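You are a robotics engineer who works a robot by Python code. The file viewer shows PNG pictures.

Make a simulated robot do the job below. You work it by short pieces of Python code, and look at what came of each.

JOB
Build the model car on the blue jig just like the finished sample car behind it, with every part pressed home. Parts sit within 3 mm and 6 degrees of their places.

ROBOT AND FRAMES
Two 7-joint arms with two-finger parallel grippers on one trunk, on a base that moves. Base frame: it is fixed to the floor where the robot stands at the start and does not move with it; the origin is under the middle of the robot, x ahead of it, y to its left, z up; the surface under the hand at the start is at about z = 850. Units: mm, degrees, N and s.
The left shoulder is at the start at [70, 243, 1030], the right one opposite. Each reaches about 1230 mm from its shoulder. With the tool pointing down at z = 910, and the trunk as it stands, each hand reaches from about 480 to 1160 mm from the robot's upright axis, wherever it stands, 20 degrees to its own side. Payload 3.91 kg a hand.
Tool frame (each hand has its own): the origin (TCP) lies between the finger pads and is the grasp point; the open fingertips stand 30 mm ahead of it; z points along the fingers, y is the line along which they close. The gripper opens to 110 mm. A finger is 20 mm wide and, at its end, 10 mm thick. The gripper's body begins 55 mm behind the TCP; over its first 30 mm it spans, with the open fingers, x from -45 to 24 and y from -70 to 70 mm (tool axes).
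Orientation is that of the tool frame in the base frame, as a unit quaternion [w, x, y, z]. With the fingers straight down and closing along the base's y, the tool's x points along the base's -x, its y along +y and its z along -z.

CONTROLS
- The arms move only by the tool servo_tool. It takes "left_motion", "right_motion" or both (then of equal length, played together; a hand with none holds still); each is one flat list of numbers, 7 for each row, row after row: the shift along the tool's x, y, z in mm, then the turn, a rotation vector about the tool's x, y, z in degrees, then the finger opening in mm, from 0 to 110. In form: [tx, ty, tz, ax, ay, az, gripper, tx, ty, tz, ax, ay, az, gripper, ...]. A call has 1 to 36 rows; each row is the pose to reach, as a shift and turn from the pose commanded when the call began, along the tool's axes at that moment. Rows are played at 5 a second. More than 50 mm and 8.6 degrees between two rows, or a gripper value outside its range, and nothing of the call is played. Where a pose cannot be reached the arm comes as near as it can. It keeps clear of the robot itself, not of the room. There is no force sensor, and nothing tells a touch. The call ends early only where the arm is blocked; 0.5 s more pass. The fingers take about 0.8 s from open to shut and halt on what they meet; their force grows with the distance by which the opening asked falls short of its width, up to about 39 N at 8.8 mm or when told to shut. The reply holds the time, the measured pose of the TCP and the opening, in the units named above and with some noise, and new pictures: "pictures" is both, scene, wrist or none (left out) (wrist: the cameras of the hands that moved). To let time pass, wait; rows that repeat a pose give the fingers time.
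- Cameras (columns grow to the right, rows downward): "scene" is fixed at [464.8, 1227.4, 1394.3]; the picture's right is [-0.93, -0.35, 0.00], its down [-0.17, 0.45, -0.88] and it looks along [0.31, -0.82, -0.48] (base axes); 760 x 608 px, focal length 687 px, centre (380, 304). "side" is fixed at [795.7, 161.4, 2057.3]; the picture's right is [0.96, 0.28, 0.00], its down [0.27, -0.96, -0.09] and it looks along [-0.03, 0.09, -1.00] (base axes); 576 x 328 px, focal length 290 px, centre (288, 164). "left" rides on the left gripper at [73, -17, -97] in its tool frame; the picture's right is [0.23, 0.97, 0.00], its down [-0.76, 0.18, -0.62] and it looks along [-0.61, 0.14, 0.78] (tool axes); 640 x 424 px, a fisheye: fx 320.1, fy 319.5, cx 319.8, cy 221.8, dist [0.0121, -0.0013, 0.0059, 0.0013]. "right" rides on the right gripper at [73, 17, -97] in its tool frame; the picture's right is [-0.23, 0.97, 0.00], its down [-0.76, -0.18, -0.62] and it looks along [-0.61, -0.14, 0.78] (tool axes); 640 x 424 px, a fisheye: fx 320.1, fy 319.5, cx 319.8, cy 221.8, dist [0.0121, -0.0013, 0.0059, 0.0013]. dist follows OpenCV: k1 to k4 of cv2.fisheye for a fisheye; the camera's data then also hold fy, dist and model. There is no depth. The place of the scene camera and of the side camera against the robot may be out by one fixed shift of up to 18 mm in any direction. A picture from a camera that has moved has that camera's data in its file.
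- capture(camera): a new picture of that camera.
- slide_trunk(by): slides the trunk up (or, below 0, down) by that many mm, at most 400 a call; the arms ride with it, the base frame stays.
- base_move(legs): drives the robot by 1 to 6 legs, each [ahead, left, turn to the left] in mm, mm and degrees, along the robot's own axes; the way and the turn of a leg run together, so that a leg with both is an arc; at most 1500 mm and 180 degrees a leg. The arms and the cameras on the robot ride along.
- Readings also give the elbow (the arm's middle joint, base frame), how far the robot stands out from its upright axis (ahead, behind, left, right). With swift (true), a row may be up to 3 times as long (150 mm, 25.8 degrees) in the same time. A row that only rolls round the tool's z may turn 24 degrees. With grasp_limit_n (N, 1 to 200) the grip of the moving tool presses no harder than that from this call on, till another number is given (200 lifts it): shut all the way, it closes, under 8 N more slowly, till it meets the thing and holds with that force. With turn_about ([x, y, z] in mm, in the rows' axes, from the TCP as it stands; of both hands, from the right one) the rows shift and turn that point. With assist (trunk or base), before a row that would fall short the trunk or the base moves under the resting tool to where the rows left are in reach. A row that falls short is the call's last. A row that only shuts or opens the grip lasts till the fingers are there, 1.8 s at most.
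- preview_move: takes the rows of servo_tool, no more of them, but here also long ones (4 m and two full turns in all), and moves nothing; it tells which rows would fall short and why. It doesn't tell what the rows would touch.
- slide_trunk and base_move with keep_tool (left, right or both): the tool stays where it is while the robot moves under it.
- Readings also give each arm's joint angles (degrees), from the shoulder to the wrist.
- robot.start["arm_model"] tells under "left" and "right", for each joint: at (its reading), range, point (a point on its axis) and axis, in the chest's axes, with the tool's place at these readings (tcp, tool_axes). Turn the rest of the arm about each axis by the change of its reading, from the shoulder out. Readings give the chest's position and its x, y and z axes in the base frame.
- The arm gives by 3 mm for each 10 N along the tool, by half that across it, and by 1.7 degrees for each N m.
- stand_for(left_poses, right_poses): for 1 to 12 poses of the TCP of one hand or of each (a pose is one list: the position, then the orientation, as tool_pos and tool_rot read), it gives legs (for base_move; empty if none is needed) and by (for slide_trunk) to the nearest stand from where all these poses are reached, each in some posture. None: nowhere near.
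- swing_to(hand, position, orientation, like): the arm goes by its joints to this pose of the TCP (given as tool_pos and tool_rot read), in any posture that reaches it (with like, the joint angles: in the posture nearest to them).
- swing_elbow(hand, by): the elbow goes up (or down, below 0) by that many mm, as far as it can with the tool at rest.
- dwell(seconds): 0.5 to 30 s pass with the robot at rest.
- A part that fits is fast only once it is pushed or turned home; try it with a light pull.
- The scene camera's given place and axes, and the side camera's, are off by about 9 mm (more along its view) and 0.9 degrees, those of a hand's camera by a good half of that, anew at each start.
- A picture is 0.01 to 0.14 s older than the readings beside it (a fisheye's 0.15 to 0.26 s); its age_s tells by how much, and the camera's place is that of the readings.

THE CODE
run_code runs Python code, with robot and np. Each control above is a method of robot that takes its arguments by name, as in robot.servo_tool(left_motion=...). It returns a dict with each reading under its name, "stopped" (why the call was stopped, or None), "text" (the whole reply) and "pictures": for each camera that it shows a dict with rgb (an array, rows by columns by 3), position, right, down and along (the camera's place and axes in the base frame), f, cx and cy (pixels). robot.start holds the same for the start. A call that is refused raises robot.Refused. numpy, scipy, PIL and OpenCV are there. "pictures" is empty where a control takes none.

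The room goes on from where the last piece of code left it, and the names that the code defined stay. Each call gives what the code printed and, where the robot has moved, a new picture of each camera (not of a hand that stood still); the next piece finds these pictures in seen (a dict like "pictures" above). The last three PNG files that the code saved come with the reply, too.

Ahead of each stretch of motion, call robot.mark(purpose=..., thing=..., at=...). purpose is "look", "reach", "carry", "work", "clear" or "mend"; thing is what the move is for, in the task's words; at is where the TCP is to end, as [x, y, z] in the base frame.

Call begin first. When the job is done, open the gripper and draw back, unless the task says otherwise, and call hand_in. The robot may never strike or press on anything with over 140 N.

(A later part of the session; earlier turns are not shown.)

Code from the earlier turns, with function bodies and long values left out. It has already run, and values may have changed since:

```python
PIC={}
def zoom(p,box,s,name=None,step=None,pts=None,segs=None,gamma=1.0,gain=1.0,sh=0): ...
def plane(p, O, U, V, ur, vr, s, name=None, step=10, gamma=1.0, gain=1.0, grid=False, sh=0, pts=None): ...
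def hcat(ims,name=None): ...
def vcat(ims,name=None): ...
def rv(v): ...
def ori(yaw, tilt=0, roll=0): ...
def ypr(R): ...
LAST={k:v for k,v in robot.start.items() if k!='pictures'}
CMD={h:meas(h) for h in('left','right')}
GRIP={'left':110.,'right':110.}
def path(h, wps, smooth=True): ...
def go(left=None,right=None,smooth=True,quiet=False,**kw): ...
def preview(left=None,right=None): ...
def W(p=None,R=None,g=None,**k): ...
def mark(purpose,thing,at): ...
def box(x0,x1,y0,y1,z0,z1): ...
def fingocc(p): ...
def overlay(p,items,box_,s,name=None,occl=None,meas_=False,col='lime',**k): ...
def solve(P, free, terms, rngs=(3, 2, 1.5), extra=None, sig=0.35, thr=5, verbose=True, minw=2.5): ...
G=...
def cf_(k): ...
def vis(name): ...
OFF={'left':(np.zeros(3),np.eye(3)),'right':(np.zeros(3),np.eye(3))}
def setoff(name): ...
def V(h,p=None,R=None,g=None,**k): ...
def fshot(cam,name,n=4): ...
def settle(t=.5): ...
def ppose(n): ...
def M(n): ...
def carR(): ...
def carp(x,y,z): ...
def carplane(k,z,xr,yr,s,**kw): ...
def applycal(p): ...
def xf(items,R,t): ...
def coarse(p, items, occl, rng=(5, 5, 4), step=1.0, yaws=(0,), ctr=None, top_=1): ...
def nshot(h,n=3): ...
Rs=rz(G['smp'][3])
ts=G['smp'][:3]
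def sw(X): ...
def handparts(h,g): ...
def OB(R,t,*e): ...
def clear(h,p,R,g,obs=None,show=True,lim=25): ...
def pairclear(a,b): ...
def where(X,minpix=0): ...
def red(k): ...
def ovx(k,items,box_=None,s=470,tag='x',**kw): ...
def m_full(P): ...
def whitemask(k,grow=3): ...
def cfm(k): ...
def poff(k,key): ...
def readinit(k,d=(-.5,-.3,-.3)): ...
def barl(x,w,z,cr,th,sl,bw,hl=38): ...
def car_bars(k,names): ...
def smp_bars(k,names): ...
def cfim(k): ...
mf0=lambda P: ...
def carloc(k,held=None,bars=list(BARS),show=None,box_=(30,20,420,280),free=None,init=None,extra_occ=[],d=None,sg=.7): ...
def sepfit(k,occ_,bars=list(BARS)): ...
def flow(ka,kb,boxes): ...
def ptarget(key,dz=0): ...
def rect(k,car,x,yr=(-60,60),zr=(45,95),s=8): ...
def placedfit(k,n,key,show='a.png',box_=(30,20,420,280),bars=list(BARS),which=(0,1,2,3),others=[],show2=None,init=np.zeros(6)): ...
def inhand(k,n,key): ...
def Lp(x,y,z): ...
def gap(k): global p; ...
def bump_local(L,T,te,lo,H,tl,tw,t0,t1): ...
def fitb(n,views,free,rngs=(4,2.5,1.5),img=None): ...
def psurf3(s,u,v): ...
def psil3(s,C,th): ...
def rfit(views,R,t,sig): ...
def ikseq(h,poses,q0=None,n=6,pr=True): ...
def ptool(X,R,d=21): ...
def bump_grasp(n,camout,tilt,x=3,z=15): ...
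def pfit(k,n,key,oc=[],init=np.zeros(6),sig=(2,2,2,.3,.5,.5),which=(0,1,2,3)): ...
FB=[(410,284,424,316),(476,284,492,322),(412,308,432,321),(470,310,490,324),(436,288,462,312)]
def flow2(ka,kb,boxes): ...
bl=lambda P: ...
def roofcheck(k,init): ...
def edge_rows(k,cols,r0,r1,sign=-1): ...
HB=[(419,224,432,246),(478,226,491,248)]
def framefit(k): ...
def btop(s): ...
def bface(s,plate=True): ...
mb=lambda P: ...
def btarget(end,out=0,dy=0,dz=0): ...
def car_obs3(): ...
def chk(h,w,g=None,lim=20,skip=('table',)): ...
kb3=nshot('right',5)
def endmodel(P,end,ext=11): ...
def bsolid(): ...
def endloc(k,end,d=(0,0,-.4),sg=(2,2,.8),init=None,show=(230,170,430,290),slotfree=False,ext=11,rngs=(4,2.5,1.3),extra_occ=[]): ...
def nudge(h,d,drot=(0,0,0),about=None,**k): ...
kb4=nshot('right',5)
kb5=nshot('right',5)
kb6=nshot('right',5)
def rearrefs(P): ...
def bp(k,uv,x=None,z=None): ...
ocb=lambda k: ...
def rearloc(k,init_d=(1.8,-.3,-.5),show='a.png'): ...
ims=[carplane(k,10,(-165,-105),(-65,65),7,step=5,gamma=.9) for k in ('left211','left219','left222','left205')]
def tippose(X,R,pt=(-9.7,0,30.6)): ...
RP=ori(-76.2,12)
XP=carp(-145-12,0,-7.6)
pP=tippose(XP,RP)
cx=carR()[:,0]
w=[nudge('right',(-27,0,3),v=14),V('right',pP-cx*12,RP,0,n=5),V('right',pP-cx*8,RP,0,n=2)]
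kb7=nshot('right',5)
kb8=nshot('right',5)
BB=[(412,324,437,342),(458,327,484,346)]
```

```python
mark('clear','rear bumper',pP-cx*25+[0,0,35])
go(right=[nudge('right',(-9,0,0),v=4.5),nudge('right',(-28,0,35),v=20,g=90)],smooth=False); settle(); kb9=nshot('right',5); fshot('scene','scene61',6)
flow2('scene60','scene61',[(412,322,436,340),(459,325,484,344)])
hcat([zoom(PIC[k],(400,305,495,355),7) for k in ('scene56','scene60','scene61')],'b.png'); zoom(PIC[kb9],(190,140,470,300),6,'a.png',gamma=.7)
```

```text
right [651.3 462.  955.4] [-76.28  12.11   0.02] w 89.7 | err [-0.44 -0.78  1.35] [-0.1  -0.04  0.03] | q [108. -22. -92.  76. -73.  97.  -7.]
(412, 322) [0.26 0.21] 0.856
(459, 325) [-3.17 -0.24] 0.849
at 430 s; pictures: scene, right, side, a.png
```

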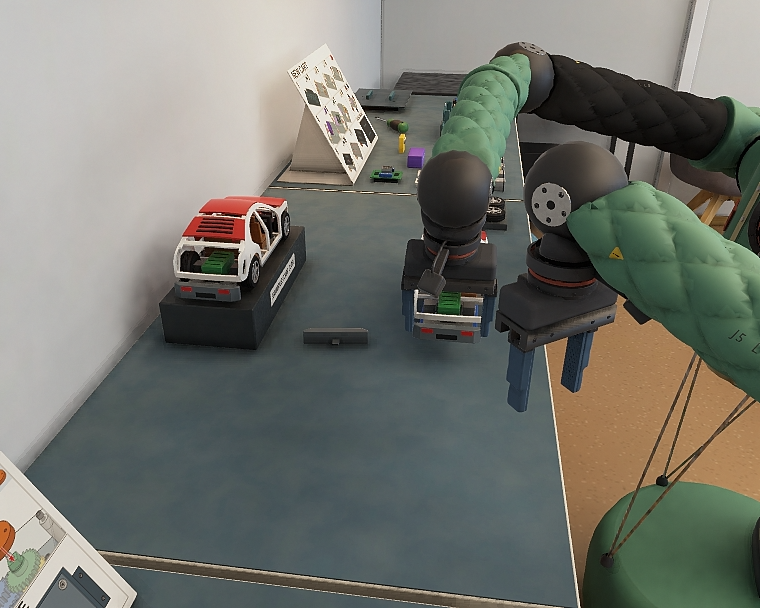

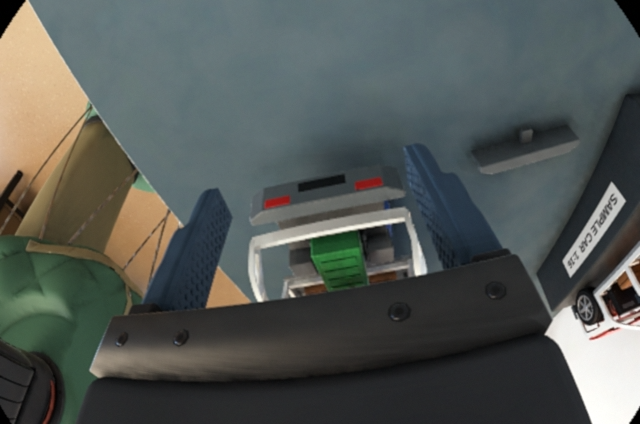

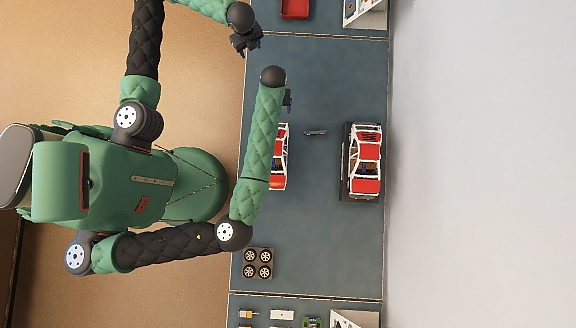

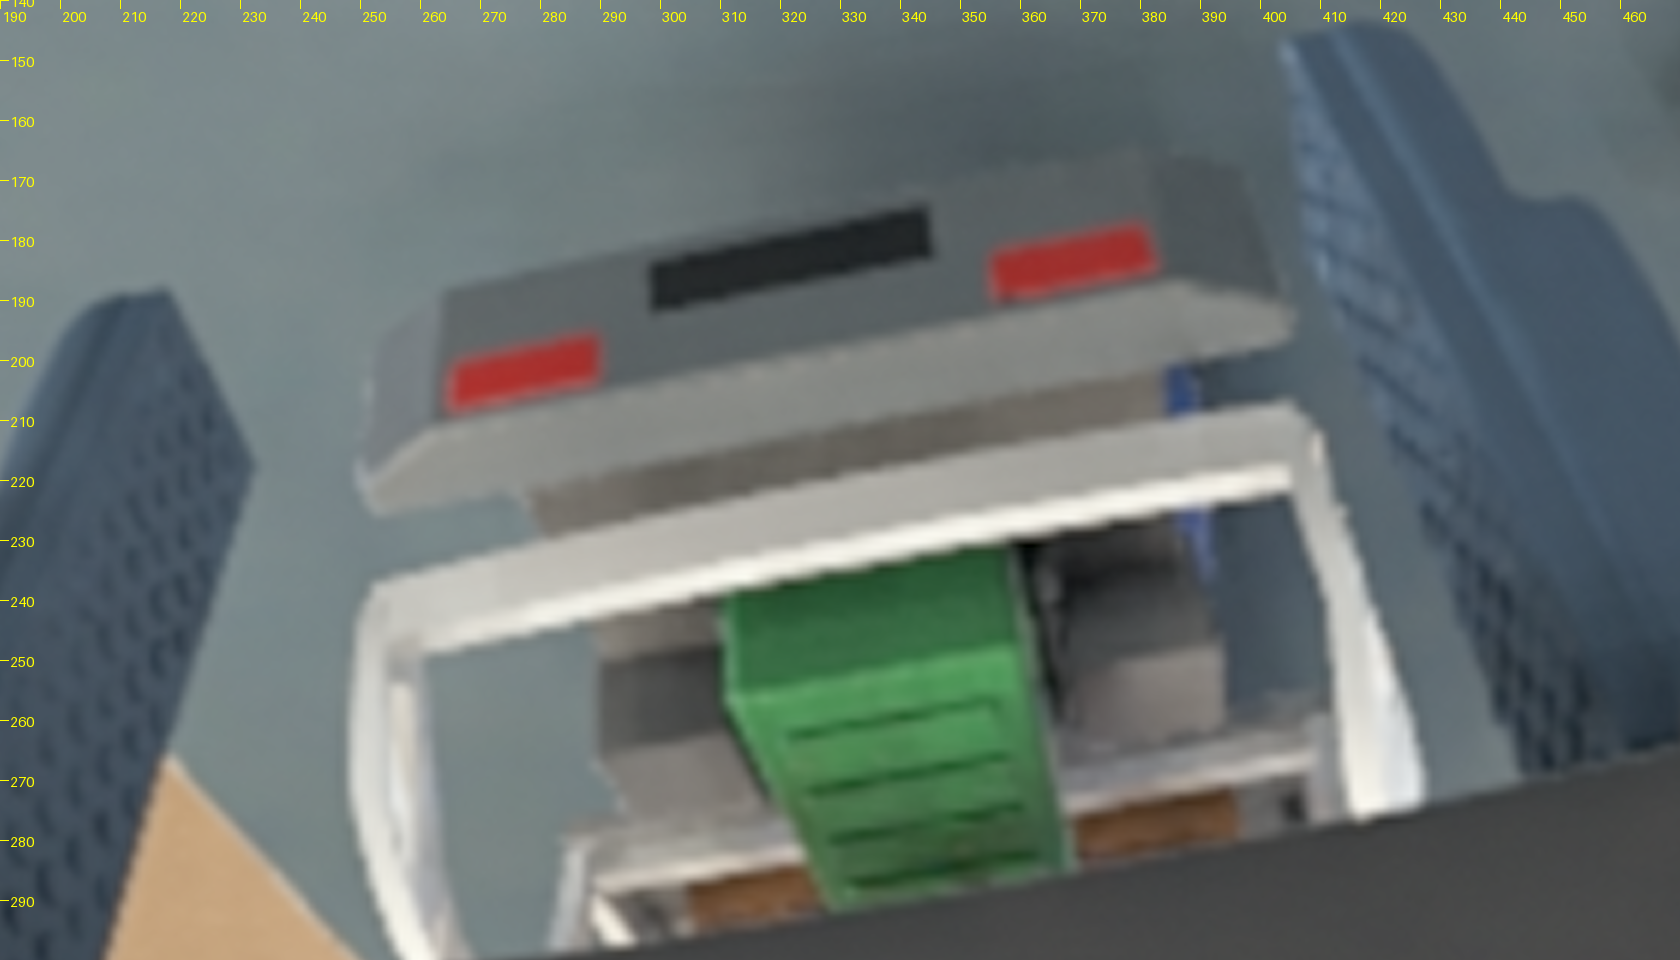

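```python
def redc(k,b):
    a=red(k)[b[1]:b[3],b[0]:b[2],0]; w=np.clip(a-15,0,None); yy,xx=np.mgrid[b[1]:b[3],b[0]:b[2]]; return np.round([(w*xx).sum()/w.sum(),(w*yy).sum()/w.sum()],2)
for k in ('scene57','scene58','scene59','scene60','scene61'): print(k,redc(k,(417,324,437,345)),redc(k,(458,326,478,348)))
def bfit(k,end,oc=[],init=np.zeros(6),sig=(2,1,1,1,3,1),plate=True,key='bfc'):
    R,t=btarget(end); G['pb']=np.array(init,float)
    m=lambda P:xf(bface(P[key],plate),rv(carR()@P['pb'][3:])@R,t+carR()@P['pb'][:3])
    solve(G,{'pb':(sig,0)},[(k,cf_(k),m,fingocc(PIC[k])+oc)],(3,2,1.3),thr=3); return m(G)
k=kb9; p=PIC[k]; v0=readinit(k,(1.8,-.3,-.5)); G['v_'+k]=v0.copy(); applycal(p)
oc=fingocc(p)+xf(bsolid(),*btarget(-1))+xf([box(-143,-136,-52,52,3,14),box(-116,-108,-50,50,48,58),box(-104,-60,-48,48,60,85),box(-66,-50,-55,55,-1,8)],carR(),G['car'][:3])
f0=m_full(G); solve(G,{'v_'+k:((1.5,1.5,.8,.08,.08,.15),v0)},[(k,cf_(k),lambda P:f0,oc)],(3,2,1.3)); applycal(p); print('read-vis',p['tp']-vis(k)[0])
its=bfit(k,-1); im=overlay(p,f0+its,(230,150,440,300),1600,'a.png',occl=oc[:len(fingocc(p))]+oc[len(fingocc(p))+2:],gamma=.7)
```

```text
scene57 [426.1  338.69] [466.8  341.79]
scene58 [426.66 331.11] [466.55 333.88]
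scene59 [425.73 332.33] [466.3  335.36]
scene60 [426.28 330.14] [466.71 333.03]
scene61 [426.7  330.11] [466.56 333.11]
right264:133/0.61
   v_right264 [-2.28  2.53 -1.72 -0.01 -0.    0.15] +- [0.26 0.64 0.38 0.08 0.08 0.13]
read-vis [ 2.52 -1.85  0.04]
right264:222/0.33
   pb [ 1.38 -1.07 -1.41  0.14 -3.07 -0.32] +- [0.43 0.23 0.42 0.58 0.45 0.59]
at 430 s; pictures: a.png
```

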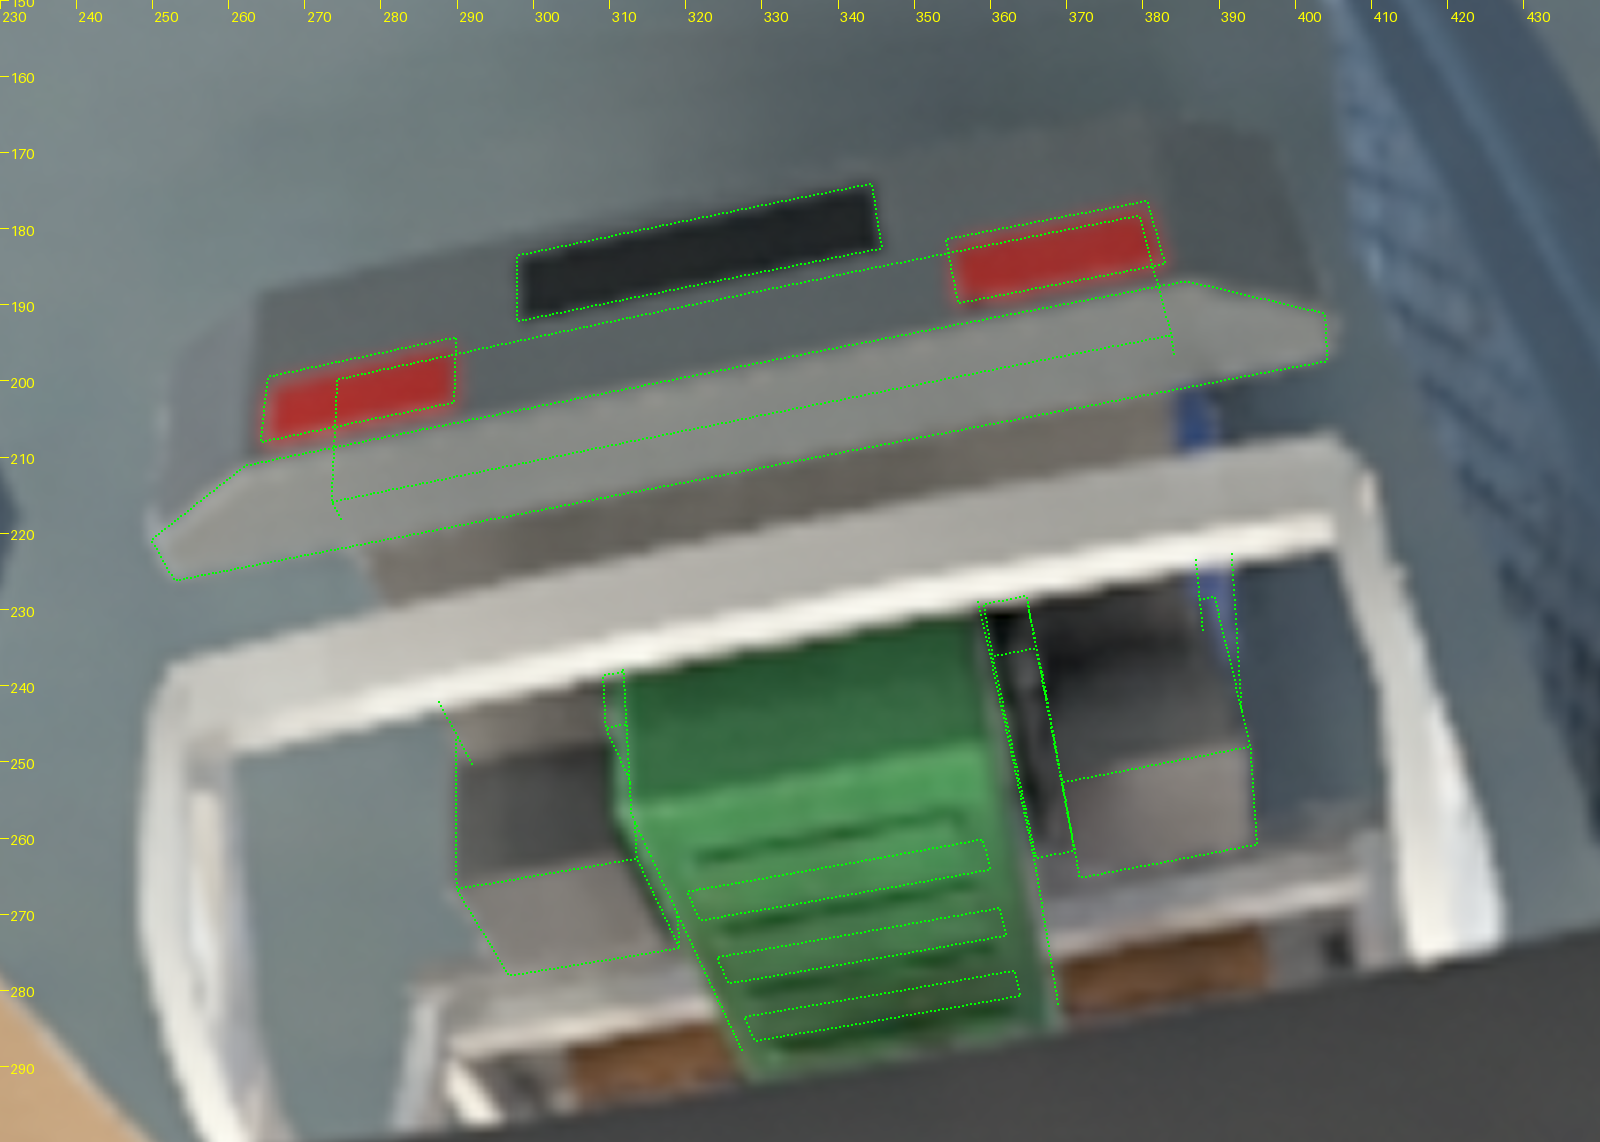

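```python
Rb_,tb_=btarget(-1); pK=ptool(tb_+Rb_@[9,0,11],RP)
clear('right',pK,RP,108,dict(fr=OB(carR(),G['car'][:3],-142.7,-130,-52,52,3,50)),lim=10)
mark('work','rear bumper',pK)
go(right=[V('right',pK-cx*14+[0,0,12],RP,108,v=14),V('right',pK,RP,108,v=7)])
go(right=[W(g=0,n=1),W(g=0,n=5)],smooth=False,grasp_limit_n=1.5); settle(); k1=nshot('right',4); fshot('scene','scene62',6)
go(right=[nudge('right',(-3,0,0),v=1)],smooth=False); settle(); k2=nshot('right',4); fshot('scene','scene63',6)
for k in ('scene61','scene62','scene63'): print(k,redc(k,(417,324,437,345)),redc(k,(458,326,478,348)))
hcat([zoom(PIC[k],(190,140,470,300),3.3,gamma=.7) for k in (k1,k2)],'a.png')
```

```text
right [657. 426. 918.] [-76.2  12.    0. ] [(3.0, 'fing', 'fr')]
right [660.5 426.4 918.1] [-76.2   12.17  -0.08] w 105.7 | err [-0.08 -0.45  1.16] [-0.18  0.04  0.09] | q [106. -18. -95.  82. -75.  94.  -6.]
right [658.6 426.4 919.8] [-76.24  12.07  -0.31] w 98.1 | err [-1.98 -0.45  2.86] [-0.14  0.28 -0.01] | q [106. -18. -95.  82. -75.  94.  -6.]
right [658.9 427.6 918.7] [-76.1   12.17  -0.09] w 98.2 | err [-0.96 -2.16  1.76] [-0.19  0.05  0.18] | q [106. -18. -95.  82. -75.  94.  -6.]
scene61 [426.7  330.11] [466.56 333.11]
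scene62 [426.84 330.24] [466.26 333.11]
scene63 [426.95 330.21] [466.16 333.15]
at 437 s; pictures: scene, right, side, a.png
```

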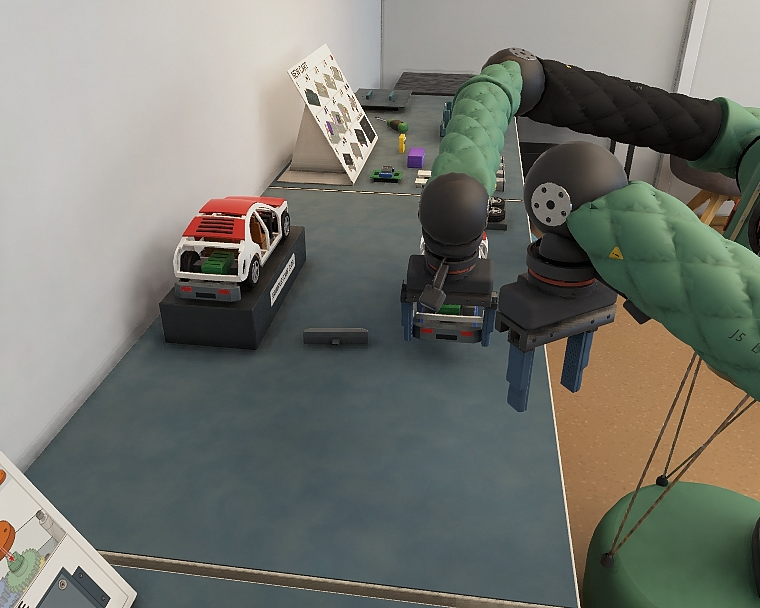

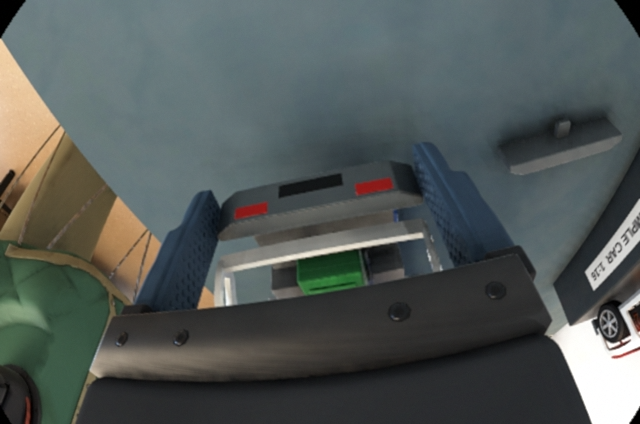

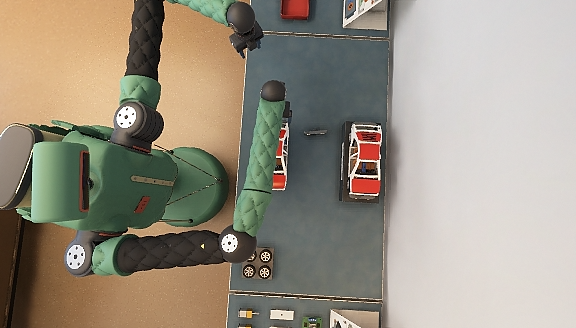

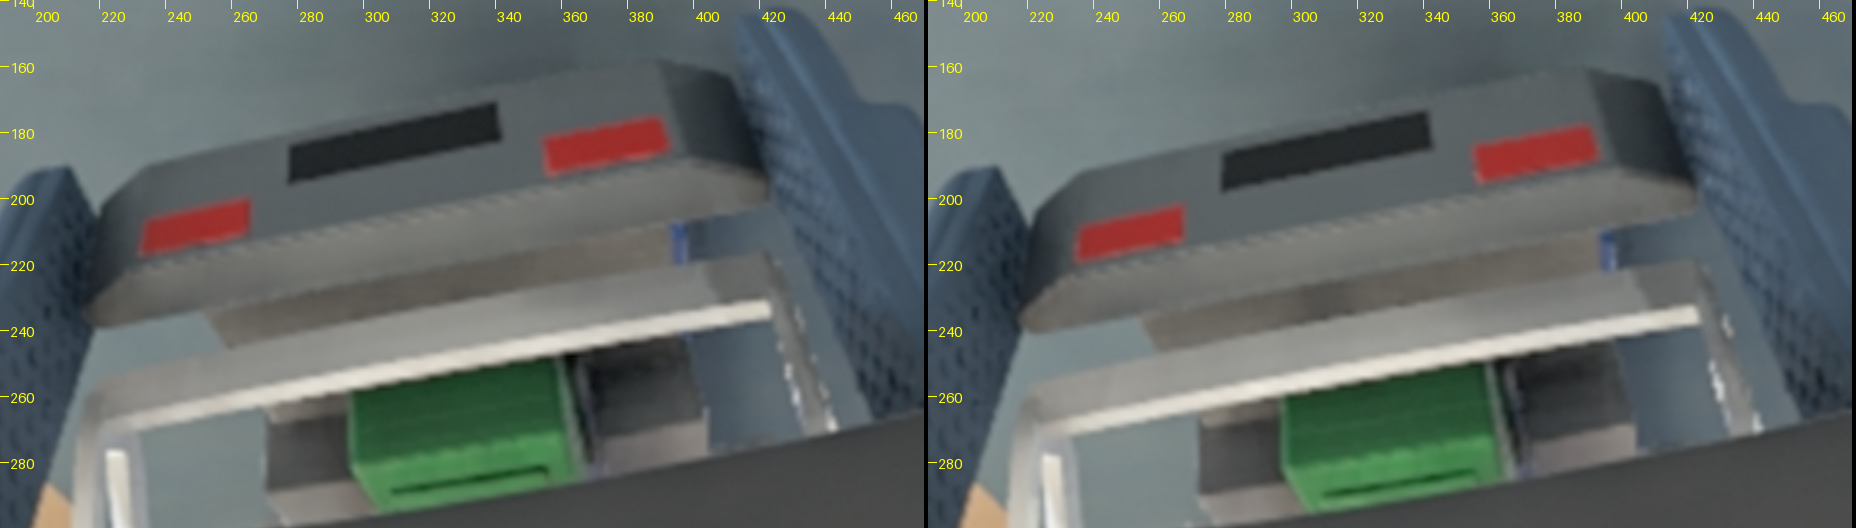

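```python
w=where(carp(125,0,10)); L=[(b,((d-G['car'][:3])@carR()).round()) for a,b,c,d in w if int(''.join(x for x in b if x.isdigit()) or 0)>=184]
L.sort(key=lambda a:-a[1][0]); print(L[:12])
ks=[a for a,b in L[:4]]
hcat([carplane(k,10,(95,150),(-70,70),7,step=5,gamma=.9) for k in ks],'a.png')
w=where(sw([125,-50,10])); print([(b,tuple(((d-ts)@Rs).round())) for a,b,c,d in w if 'scene' not in b and 'side' not in b][:12])
ks=[b for a,b,c,d in w if 'scene' not in b and 'side' not in b][:4]
vcat([plane(PIC[k],sw([0,-52,0]),Rs[:,0],Rs[:,2],(40,160),(-30,60),8,step=5,gamma=.8) for k in ks[:2]],'b.png')
```

```text
[('right194', array([136.,  79., 177.])), ('right193', array([134.,  77., 184.])), ('right188', array([133.,  77., 174.])), ('right190', array([133.,  77., 170.])), ('right200', array([133.,  74., 173.])), ('right197', array([132.,  75., 171.])), ('right196', array([132.,  79., 171.])), ('right192', array([132.,  79., 173.])), ('right198', array([132.,  74., 175.])), ('right199', array([132.,  74., 175.])), ('right186', array([132.,  79., 190.])), ('right195', array([131.,  78., 176.]))]
[('left121', (np.float64(167.0), np.float64(-69.0), np.float64(76.0))), ('left118', (np.float64(163.0), np.float64(-70.0), np.float64(117.0))), ('left138', (np.float64(-1.0), np.float64(-301.0), np.float64(102.0))), ('left139', (np.float64(-0.0), np.float64(-301.0), np.float64(102.0))), ('left136', (np.float64(-1.0), np.float64(-301.0), np.float64(104.0))), ('left134', (np.float64(-27.0), np.float64(-300.0), np.float64(129.0))), ('left129', (np.float64(-180.0), np.float64(-293.0), np.float64(154.0))), ('right1', (np.float64(441.0), np.float64(-199.0), np.float64(355.0))), ('right0', (np.float64(412.0), np.float64(-321.0), np.float64(356.0))), ('left1', (np.float64(-346.0), np.float64(-258.0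), np.float64(342.0))), ('left0', (np.float64(-373.0), np.float64(-381.0), np.float64(342.0)))]
at 437 s; pictures: a.png, b.png
```

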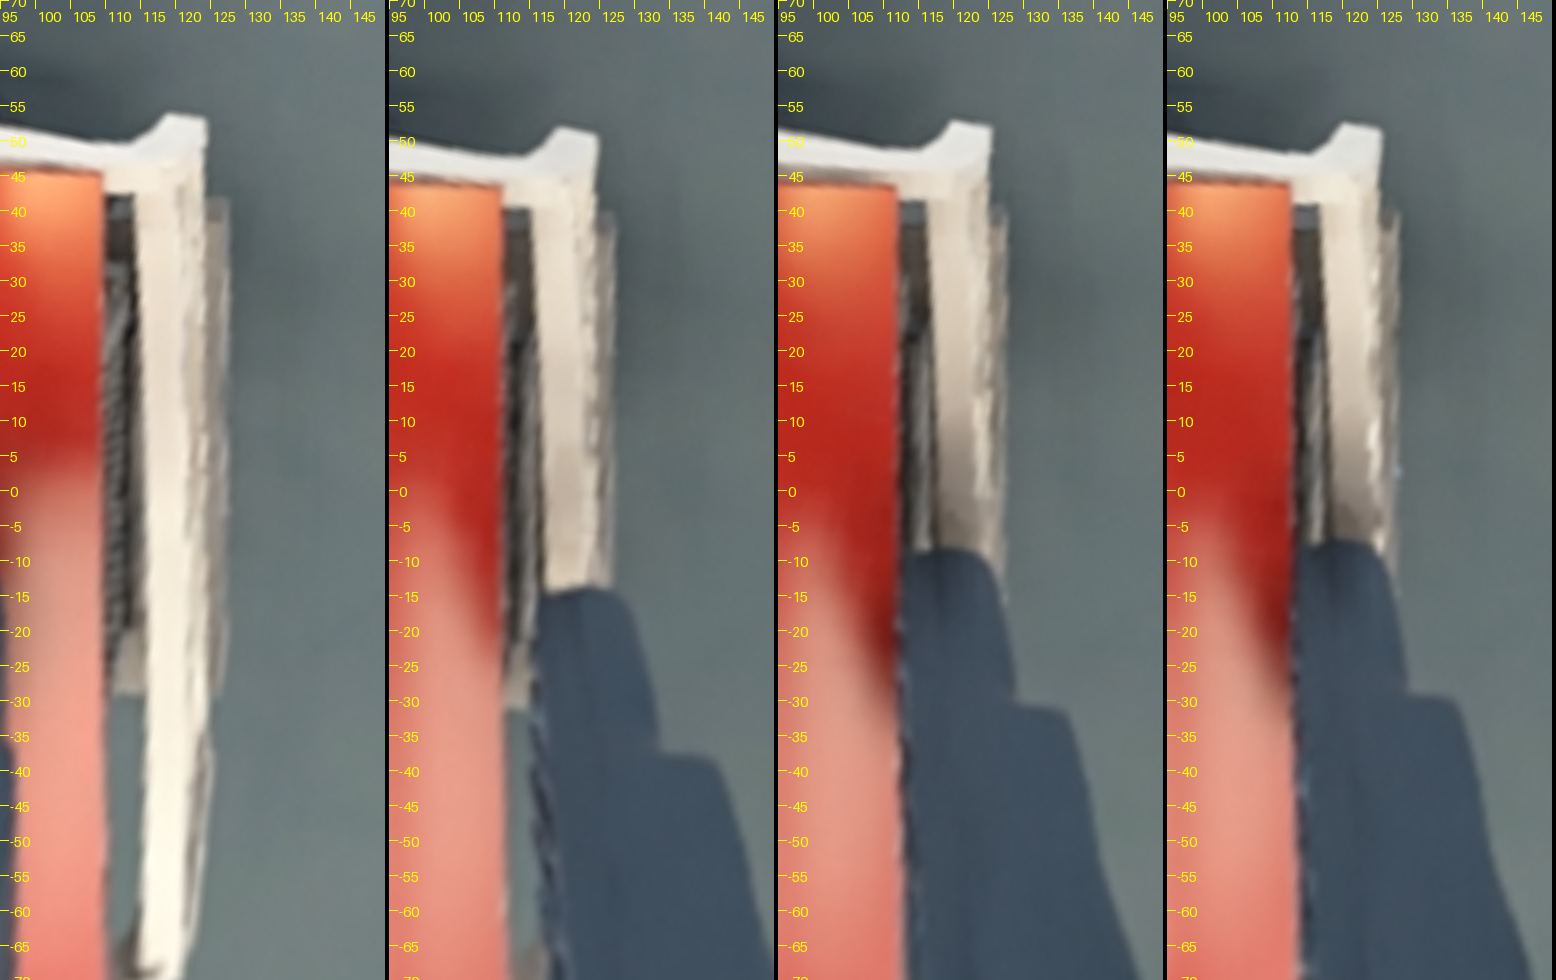

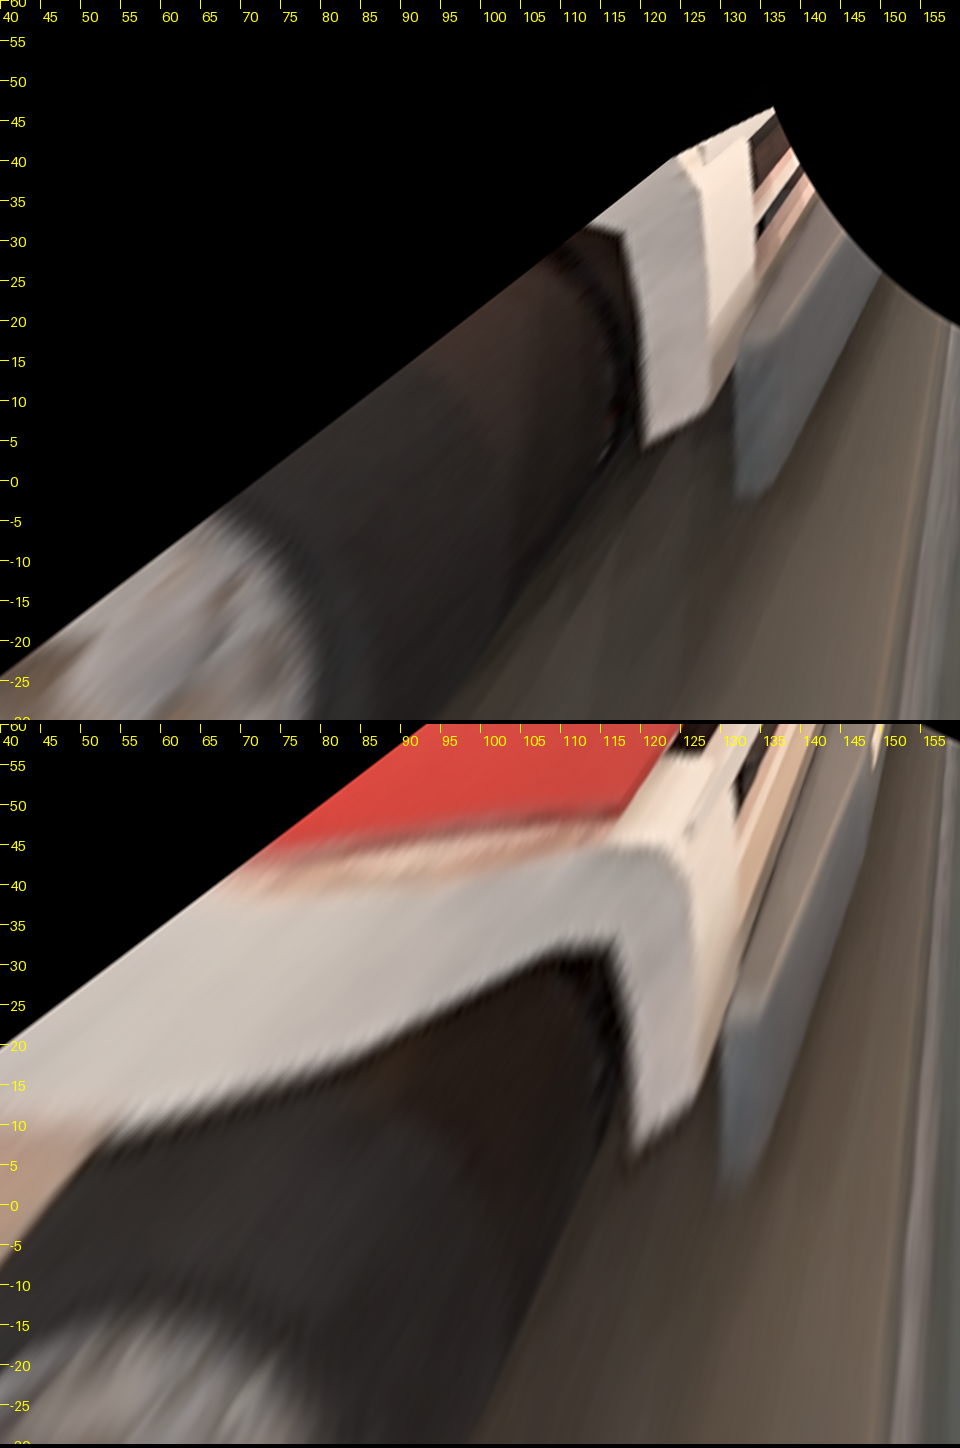

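```python
G['bf']=np.array([828,435,-68.]); G['bf_s']=np.array([48.8,11.8,5.6,38,20.2,12.3,5,3.55,7.55])
fitb('bf',{kb3:.7,kb4:.7,kb5:.7,kb9:.7,'scene61':1.5},{'bf':[3,3,2]})
hcat([ovx(k,M('bf')(G),None,480,tag='b',gamma=.7) for k in (kb3,kb9,'scene61')],'a.png')
gF,RF=bump_grasp('bf',True,10,x=9.3,z=14.2); print(gF,ypr(RF),min((P@RF.T+gF)[:,2].min() for P in handparts('right',108).values())-G['tz'])
hF=gF-RF[:,2]*36
p,R=CMD['right']
wr=[W(p-cx*12+[0,0,30],g=110,v=16),W([700,470,1010],ori(-120,6)),W([800,440,1040],ori(-200,6)),V('right',hF+[0,5,45],ori(-240,10)),V('right',hF,RF,v=20)]
obs=car_obs3(); obs['c_low']=OB(carR(),G['car'][:3],-143,127,-56.5,56.5,-4,50); obs['rb']=OB(carR(),G['car'][:3],-157.5,-145,-49,49,-14,7)
chk('right',wr[1:],108,lim=25); clear('right',gF,RF,108,obs,lim=35); a=path('right',wr); print(len(a),min(pairclear([(*CMD['left'],60)],a))); preview(right=wr)
```

```text
right258:114/0.19 right259:111/0.21 right260:114/0.19 right264:109/0.25 scene61:77/0.27
   bf [827.12 435.48 -68.36] +- [0.44 0.38 0.09]
   b_right258 [-0.42  0.14 -0.49] +- [0.5  0.4  0.39]
   b_right259 [ 0.21 -0.04 -0.11] +- [0.5  0.4  0.41]
   b_right260 [-0.37  0.02 -0.69] +- [0.5  0.4  0.41]
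   b_right264 [ 0.57 -0.12  0.46] +- [0.49 0.43 0.42]
   b_scene61 [ 0.23 -0.06  0.18] +- [0.72 1.17 0.8 ]
[831.89 423.44 884.27] [111.64  10.     0.  ] [2.22]
right [663. 433. 925.] [(1.3, 'fing', 'rb'), (1.4, 'fing', 'c_low'), (16.1, 'fing', 'c_ch')]
right [670. 440. 941.] [(6.1, 'fing', 'c_low'), (8.9, 'fing', 'rb'), (24.3, 'fing', 'c_ch')]
right [677. 447. 957.] [(10.9, 'fing', 'c_low')]
right [684. 454. 973.] [(15.0, 'fing', 'c_low')]
right [691. 461. 989.] [(21.2, 'fing', 'c_low')]
right [832. 423. 884.] [111.64  10.     0.  ] [(2.6, 'fing', 'table')]
27 88
right every row is in reach
at 437 s; pictures: scene, side, a.png
```

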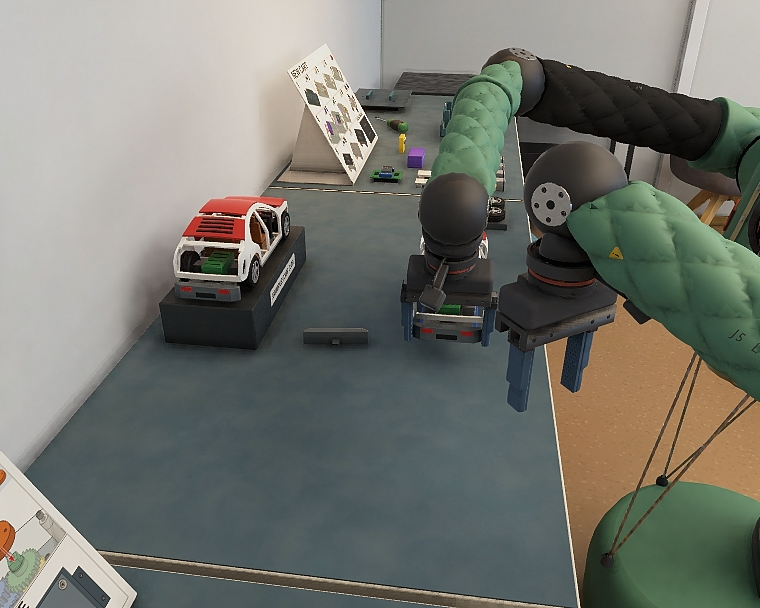

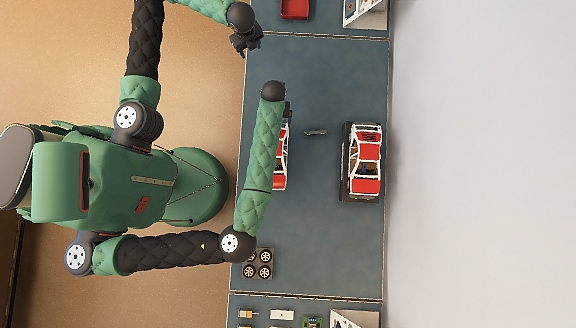

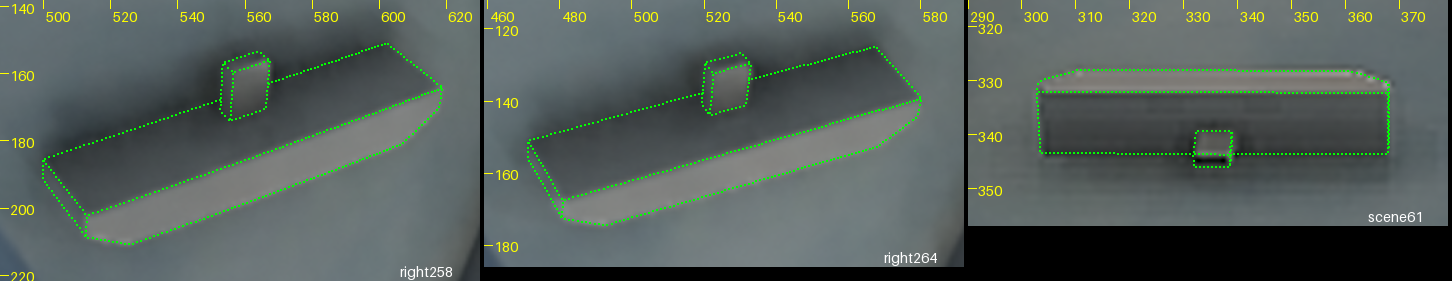

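```python
wr[0]=W(p-cx*20+[0,0,40],g=110,v=16)
sv=GRIP['right']; GRIP['right']=110; chk('right',wr,108,lim=12); GRIP['right']=sv
mark('clear','rear bumper',p-cx*20+[0,0,40])
r=go(right=[W(g=110,n=1),W(g=110,n=3)],smooth=False)
assert LAST['right_opening']>104 if 'right_opening' in LAST else True
OFF['right']=(np.array([2.3,.5,-1.4]),rv([0,0,-.1]))
mark('reach','front bumper',gF)
go(right=wr,grasp_limit_n=200); settle(); kf1=nshot('right',4); fshot('scene','scene64',6)
v0=readinit(kf1,(0,0,-.8)); G['v_'+kf1]=v0.copy(); applycal(PIC[kf1])
mt=lambda P:xf(btop(P['bf_s']),*ppose('bf'))
sc,g,a=coarse(PIC[kf1],mt(G),fingocc(PIC[kf1]),(5,5,1),1,ctr=PIC[kf1]['tp']); G['v_'+kf1][:3]-=g; applycal(PIC[kf1]); print(g)
solve(G,{'v_'+kf1:((3,3,1,.1,.1,.2),v0)},[(kf1,cf_(kf1),mt,True)],(3,2,1.3),thr=3); applycal(PIC[kf1]); setoff(kf1)
overlay(PIC[kf1],mt(G),(180,90,460,230),1500,'a.png',gamma=.7)
flow2('scene56','scene64',FB[:4]+HB)
```

```text
right [659. 433. 924.] [(5.0, 'fing', 'rb'), (5.4, 'fing', 'c_low')]
right [657. 440. 938.] [(5.7, 'fing', 'rb')]
right [657.6 428.4 919.5] [-76.1   12.08  -0.17] w 110.1 | err [-2.26 -1.36  2.56] [-0.12  0.14  0.17] | q [106. -18. -95.  82. -75.  94.  -6.]
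right [834.8 417.1 918.8] [111.36   9.96  -0.15] w 110.1 | err [-2.74 -0.98  0.47] [ 0.01 -0.15 -0.21] | q [ 111.  -13. -108.   69.  -56.   68.  142.]
[-1.  2.  0.]
right267:143/0.28
   v_right267 [ 3.02 -3.19 -0.39 -0.02  0.02  0.01] +- [0.28 0.37 0.49 0.1  0.09 0.11]
vis right267 [836.08 415.2  919.21] [111.63   9.98  -0.06] cmd-vis [ 1.47  2.88 -0.89] [-0.    0.06 -0.08] read-vis [-1.18  1.8  -0.71] [ 0.02 -0.11 -0.03]
(410, 284) [1.49 0.18] 0.964
(476, 284) [ 1.25 -0.13] 0.98
(412, 308) [1.55 0.13] 0.988
(470, 310) [ 1.32 -0.51] 0.923
(419, 224) [-0.27 -0.1 ] 0.923
(478, 226) [-0.7  -0.43] 0.975
at 445 s; pictures: scene, right, side, a.png
```

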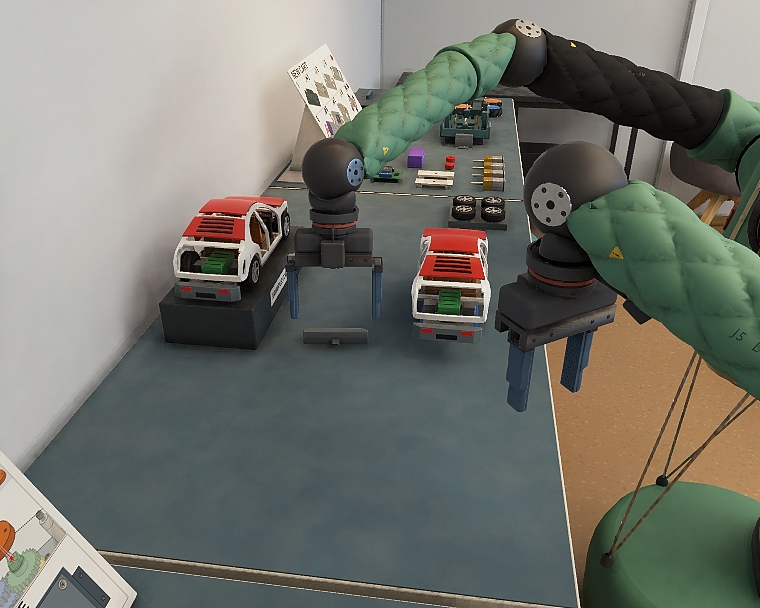

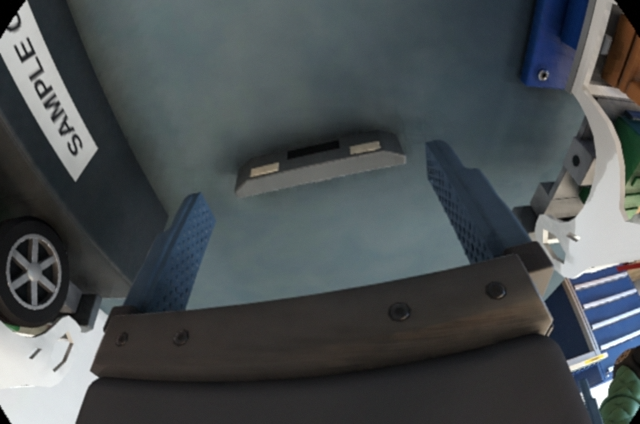

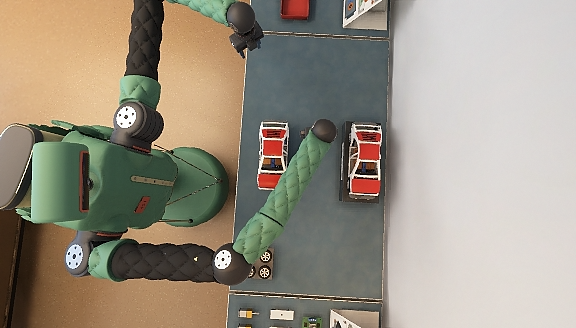

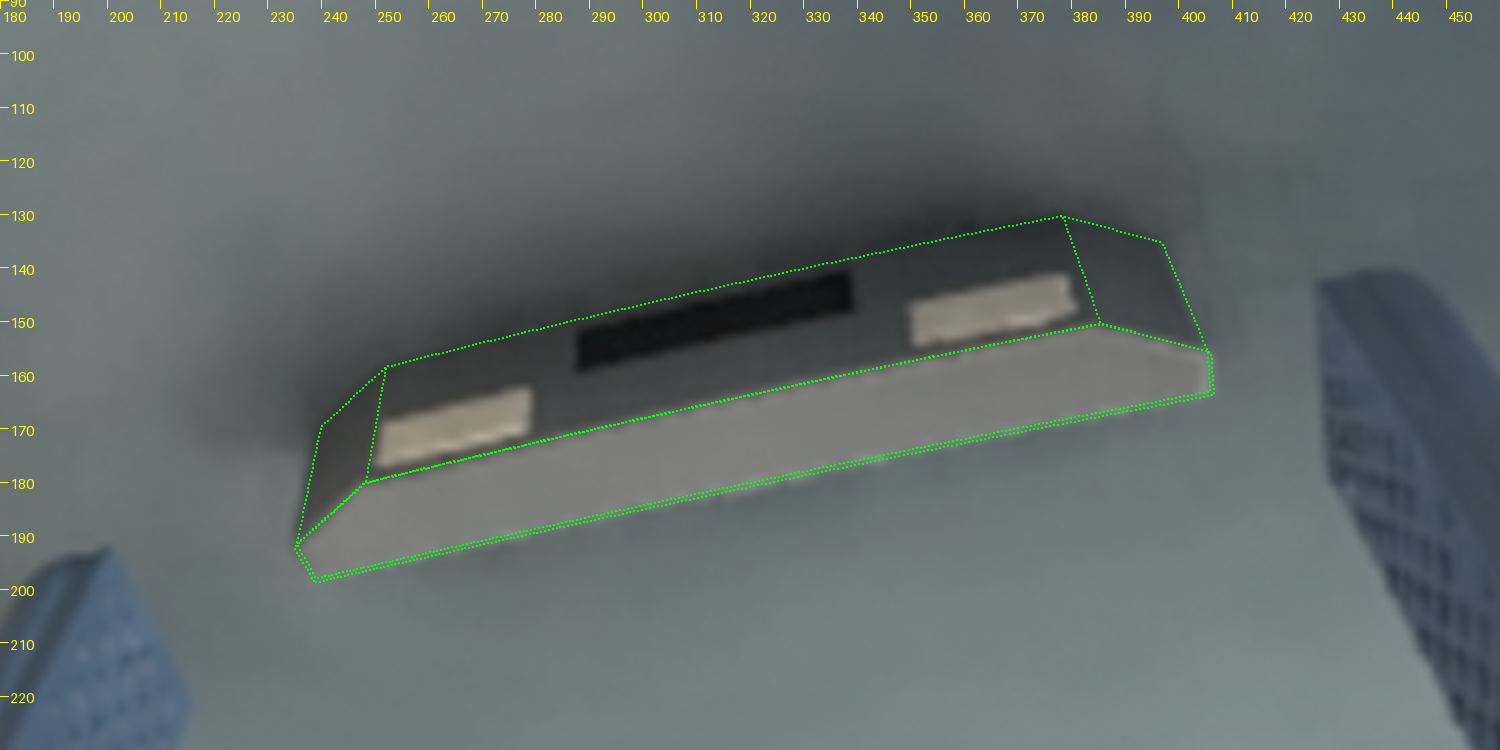

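```python
mb=lambda P:xf(bface(P['bfc']),*ppose('bf'))
solve(G,{'v_'+kf1:((3,3,1,.1,.1,.2),v0)},[(kf1,cf_(kf1),mb,True)],(2,1.3),thr=3); applycal(PIC[kf1]); setoff(kf1)
OFF['right']=(OFF['right'][0]*[1,1,0]+[0,0,-1.4],OFF['right'][1])
go(right=[V('right',gF-RF[:,2]*8,RF,v=15),V('right',gF,RF,v=5)]); settle(); kf2=nshot('right',4)
v0=readinit(kf2,PIC[kf1]['tp']-vis(kf1)[0]); G['v_'+kf2]=v0.copy(); applycal(PIC[kf2])
solve(G,{'v_'+kf2:((2,2,1,.1,.1,.2),v0)},[(kf2,cf_(kf2),mb,True)],(3,2,1.3),thr=3); applycal(PIC[kf2]); setoff(kf2)
Rb,tb=ppose('bf'); t_,R_=vis(kf2); print('pad centre in bumper axes',(t_+R_[:,2]*21-tb)@Rb)
overlay(PIC[kf2],mb(G),(180,120,460,260),1500,'a.png',gamma=.7)
```

```text
right267:246/0.35
   v_right267 [ 2.68 -3.62  0.05 -0.08  0.   -0.03] +- [0.17 0.32 0.39 0.1  0.09 0.1 ]
vis right267 [835.75 414.77 919.64] [111.58   9.92  -0.05] cmd-vis [ 1.8   3.31 -1.32] [ 0.06  0.07 -0.04] read-vis [-0.85  2.23 -1.14] [ 0.08 -0.1   0.01]
right [833.4 426.3 882.8] [111.61   9.96  -0.17] w 110.1 | err [-0.29 -0.45 -0.07] [-0.03 -0.24 -0.02] | q [ 109.  -14. -110.   69.  -57.   67.  142.]
right268:286/0.50
   v_right268 [ 2.31 -3.99  0.34 -0.1   0.01 -0.04] +- [0.11 0.23 0.23 0.1  0.09 0.11]
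vis right268 [831.93 424.21 884.21] [111.55   9.81  -0.09] cmd-vis [ 1.76  2.54 -1.34] [0.2  0.22 0.06] read-vis [ 1.47  1.99 -1.21] [ 0.17 -0.02  0.05]
pad centre in bumper axes [ 8.66  0.36 14.12]
at 447 s; pictures: scene, right, side, a.png
```

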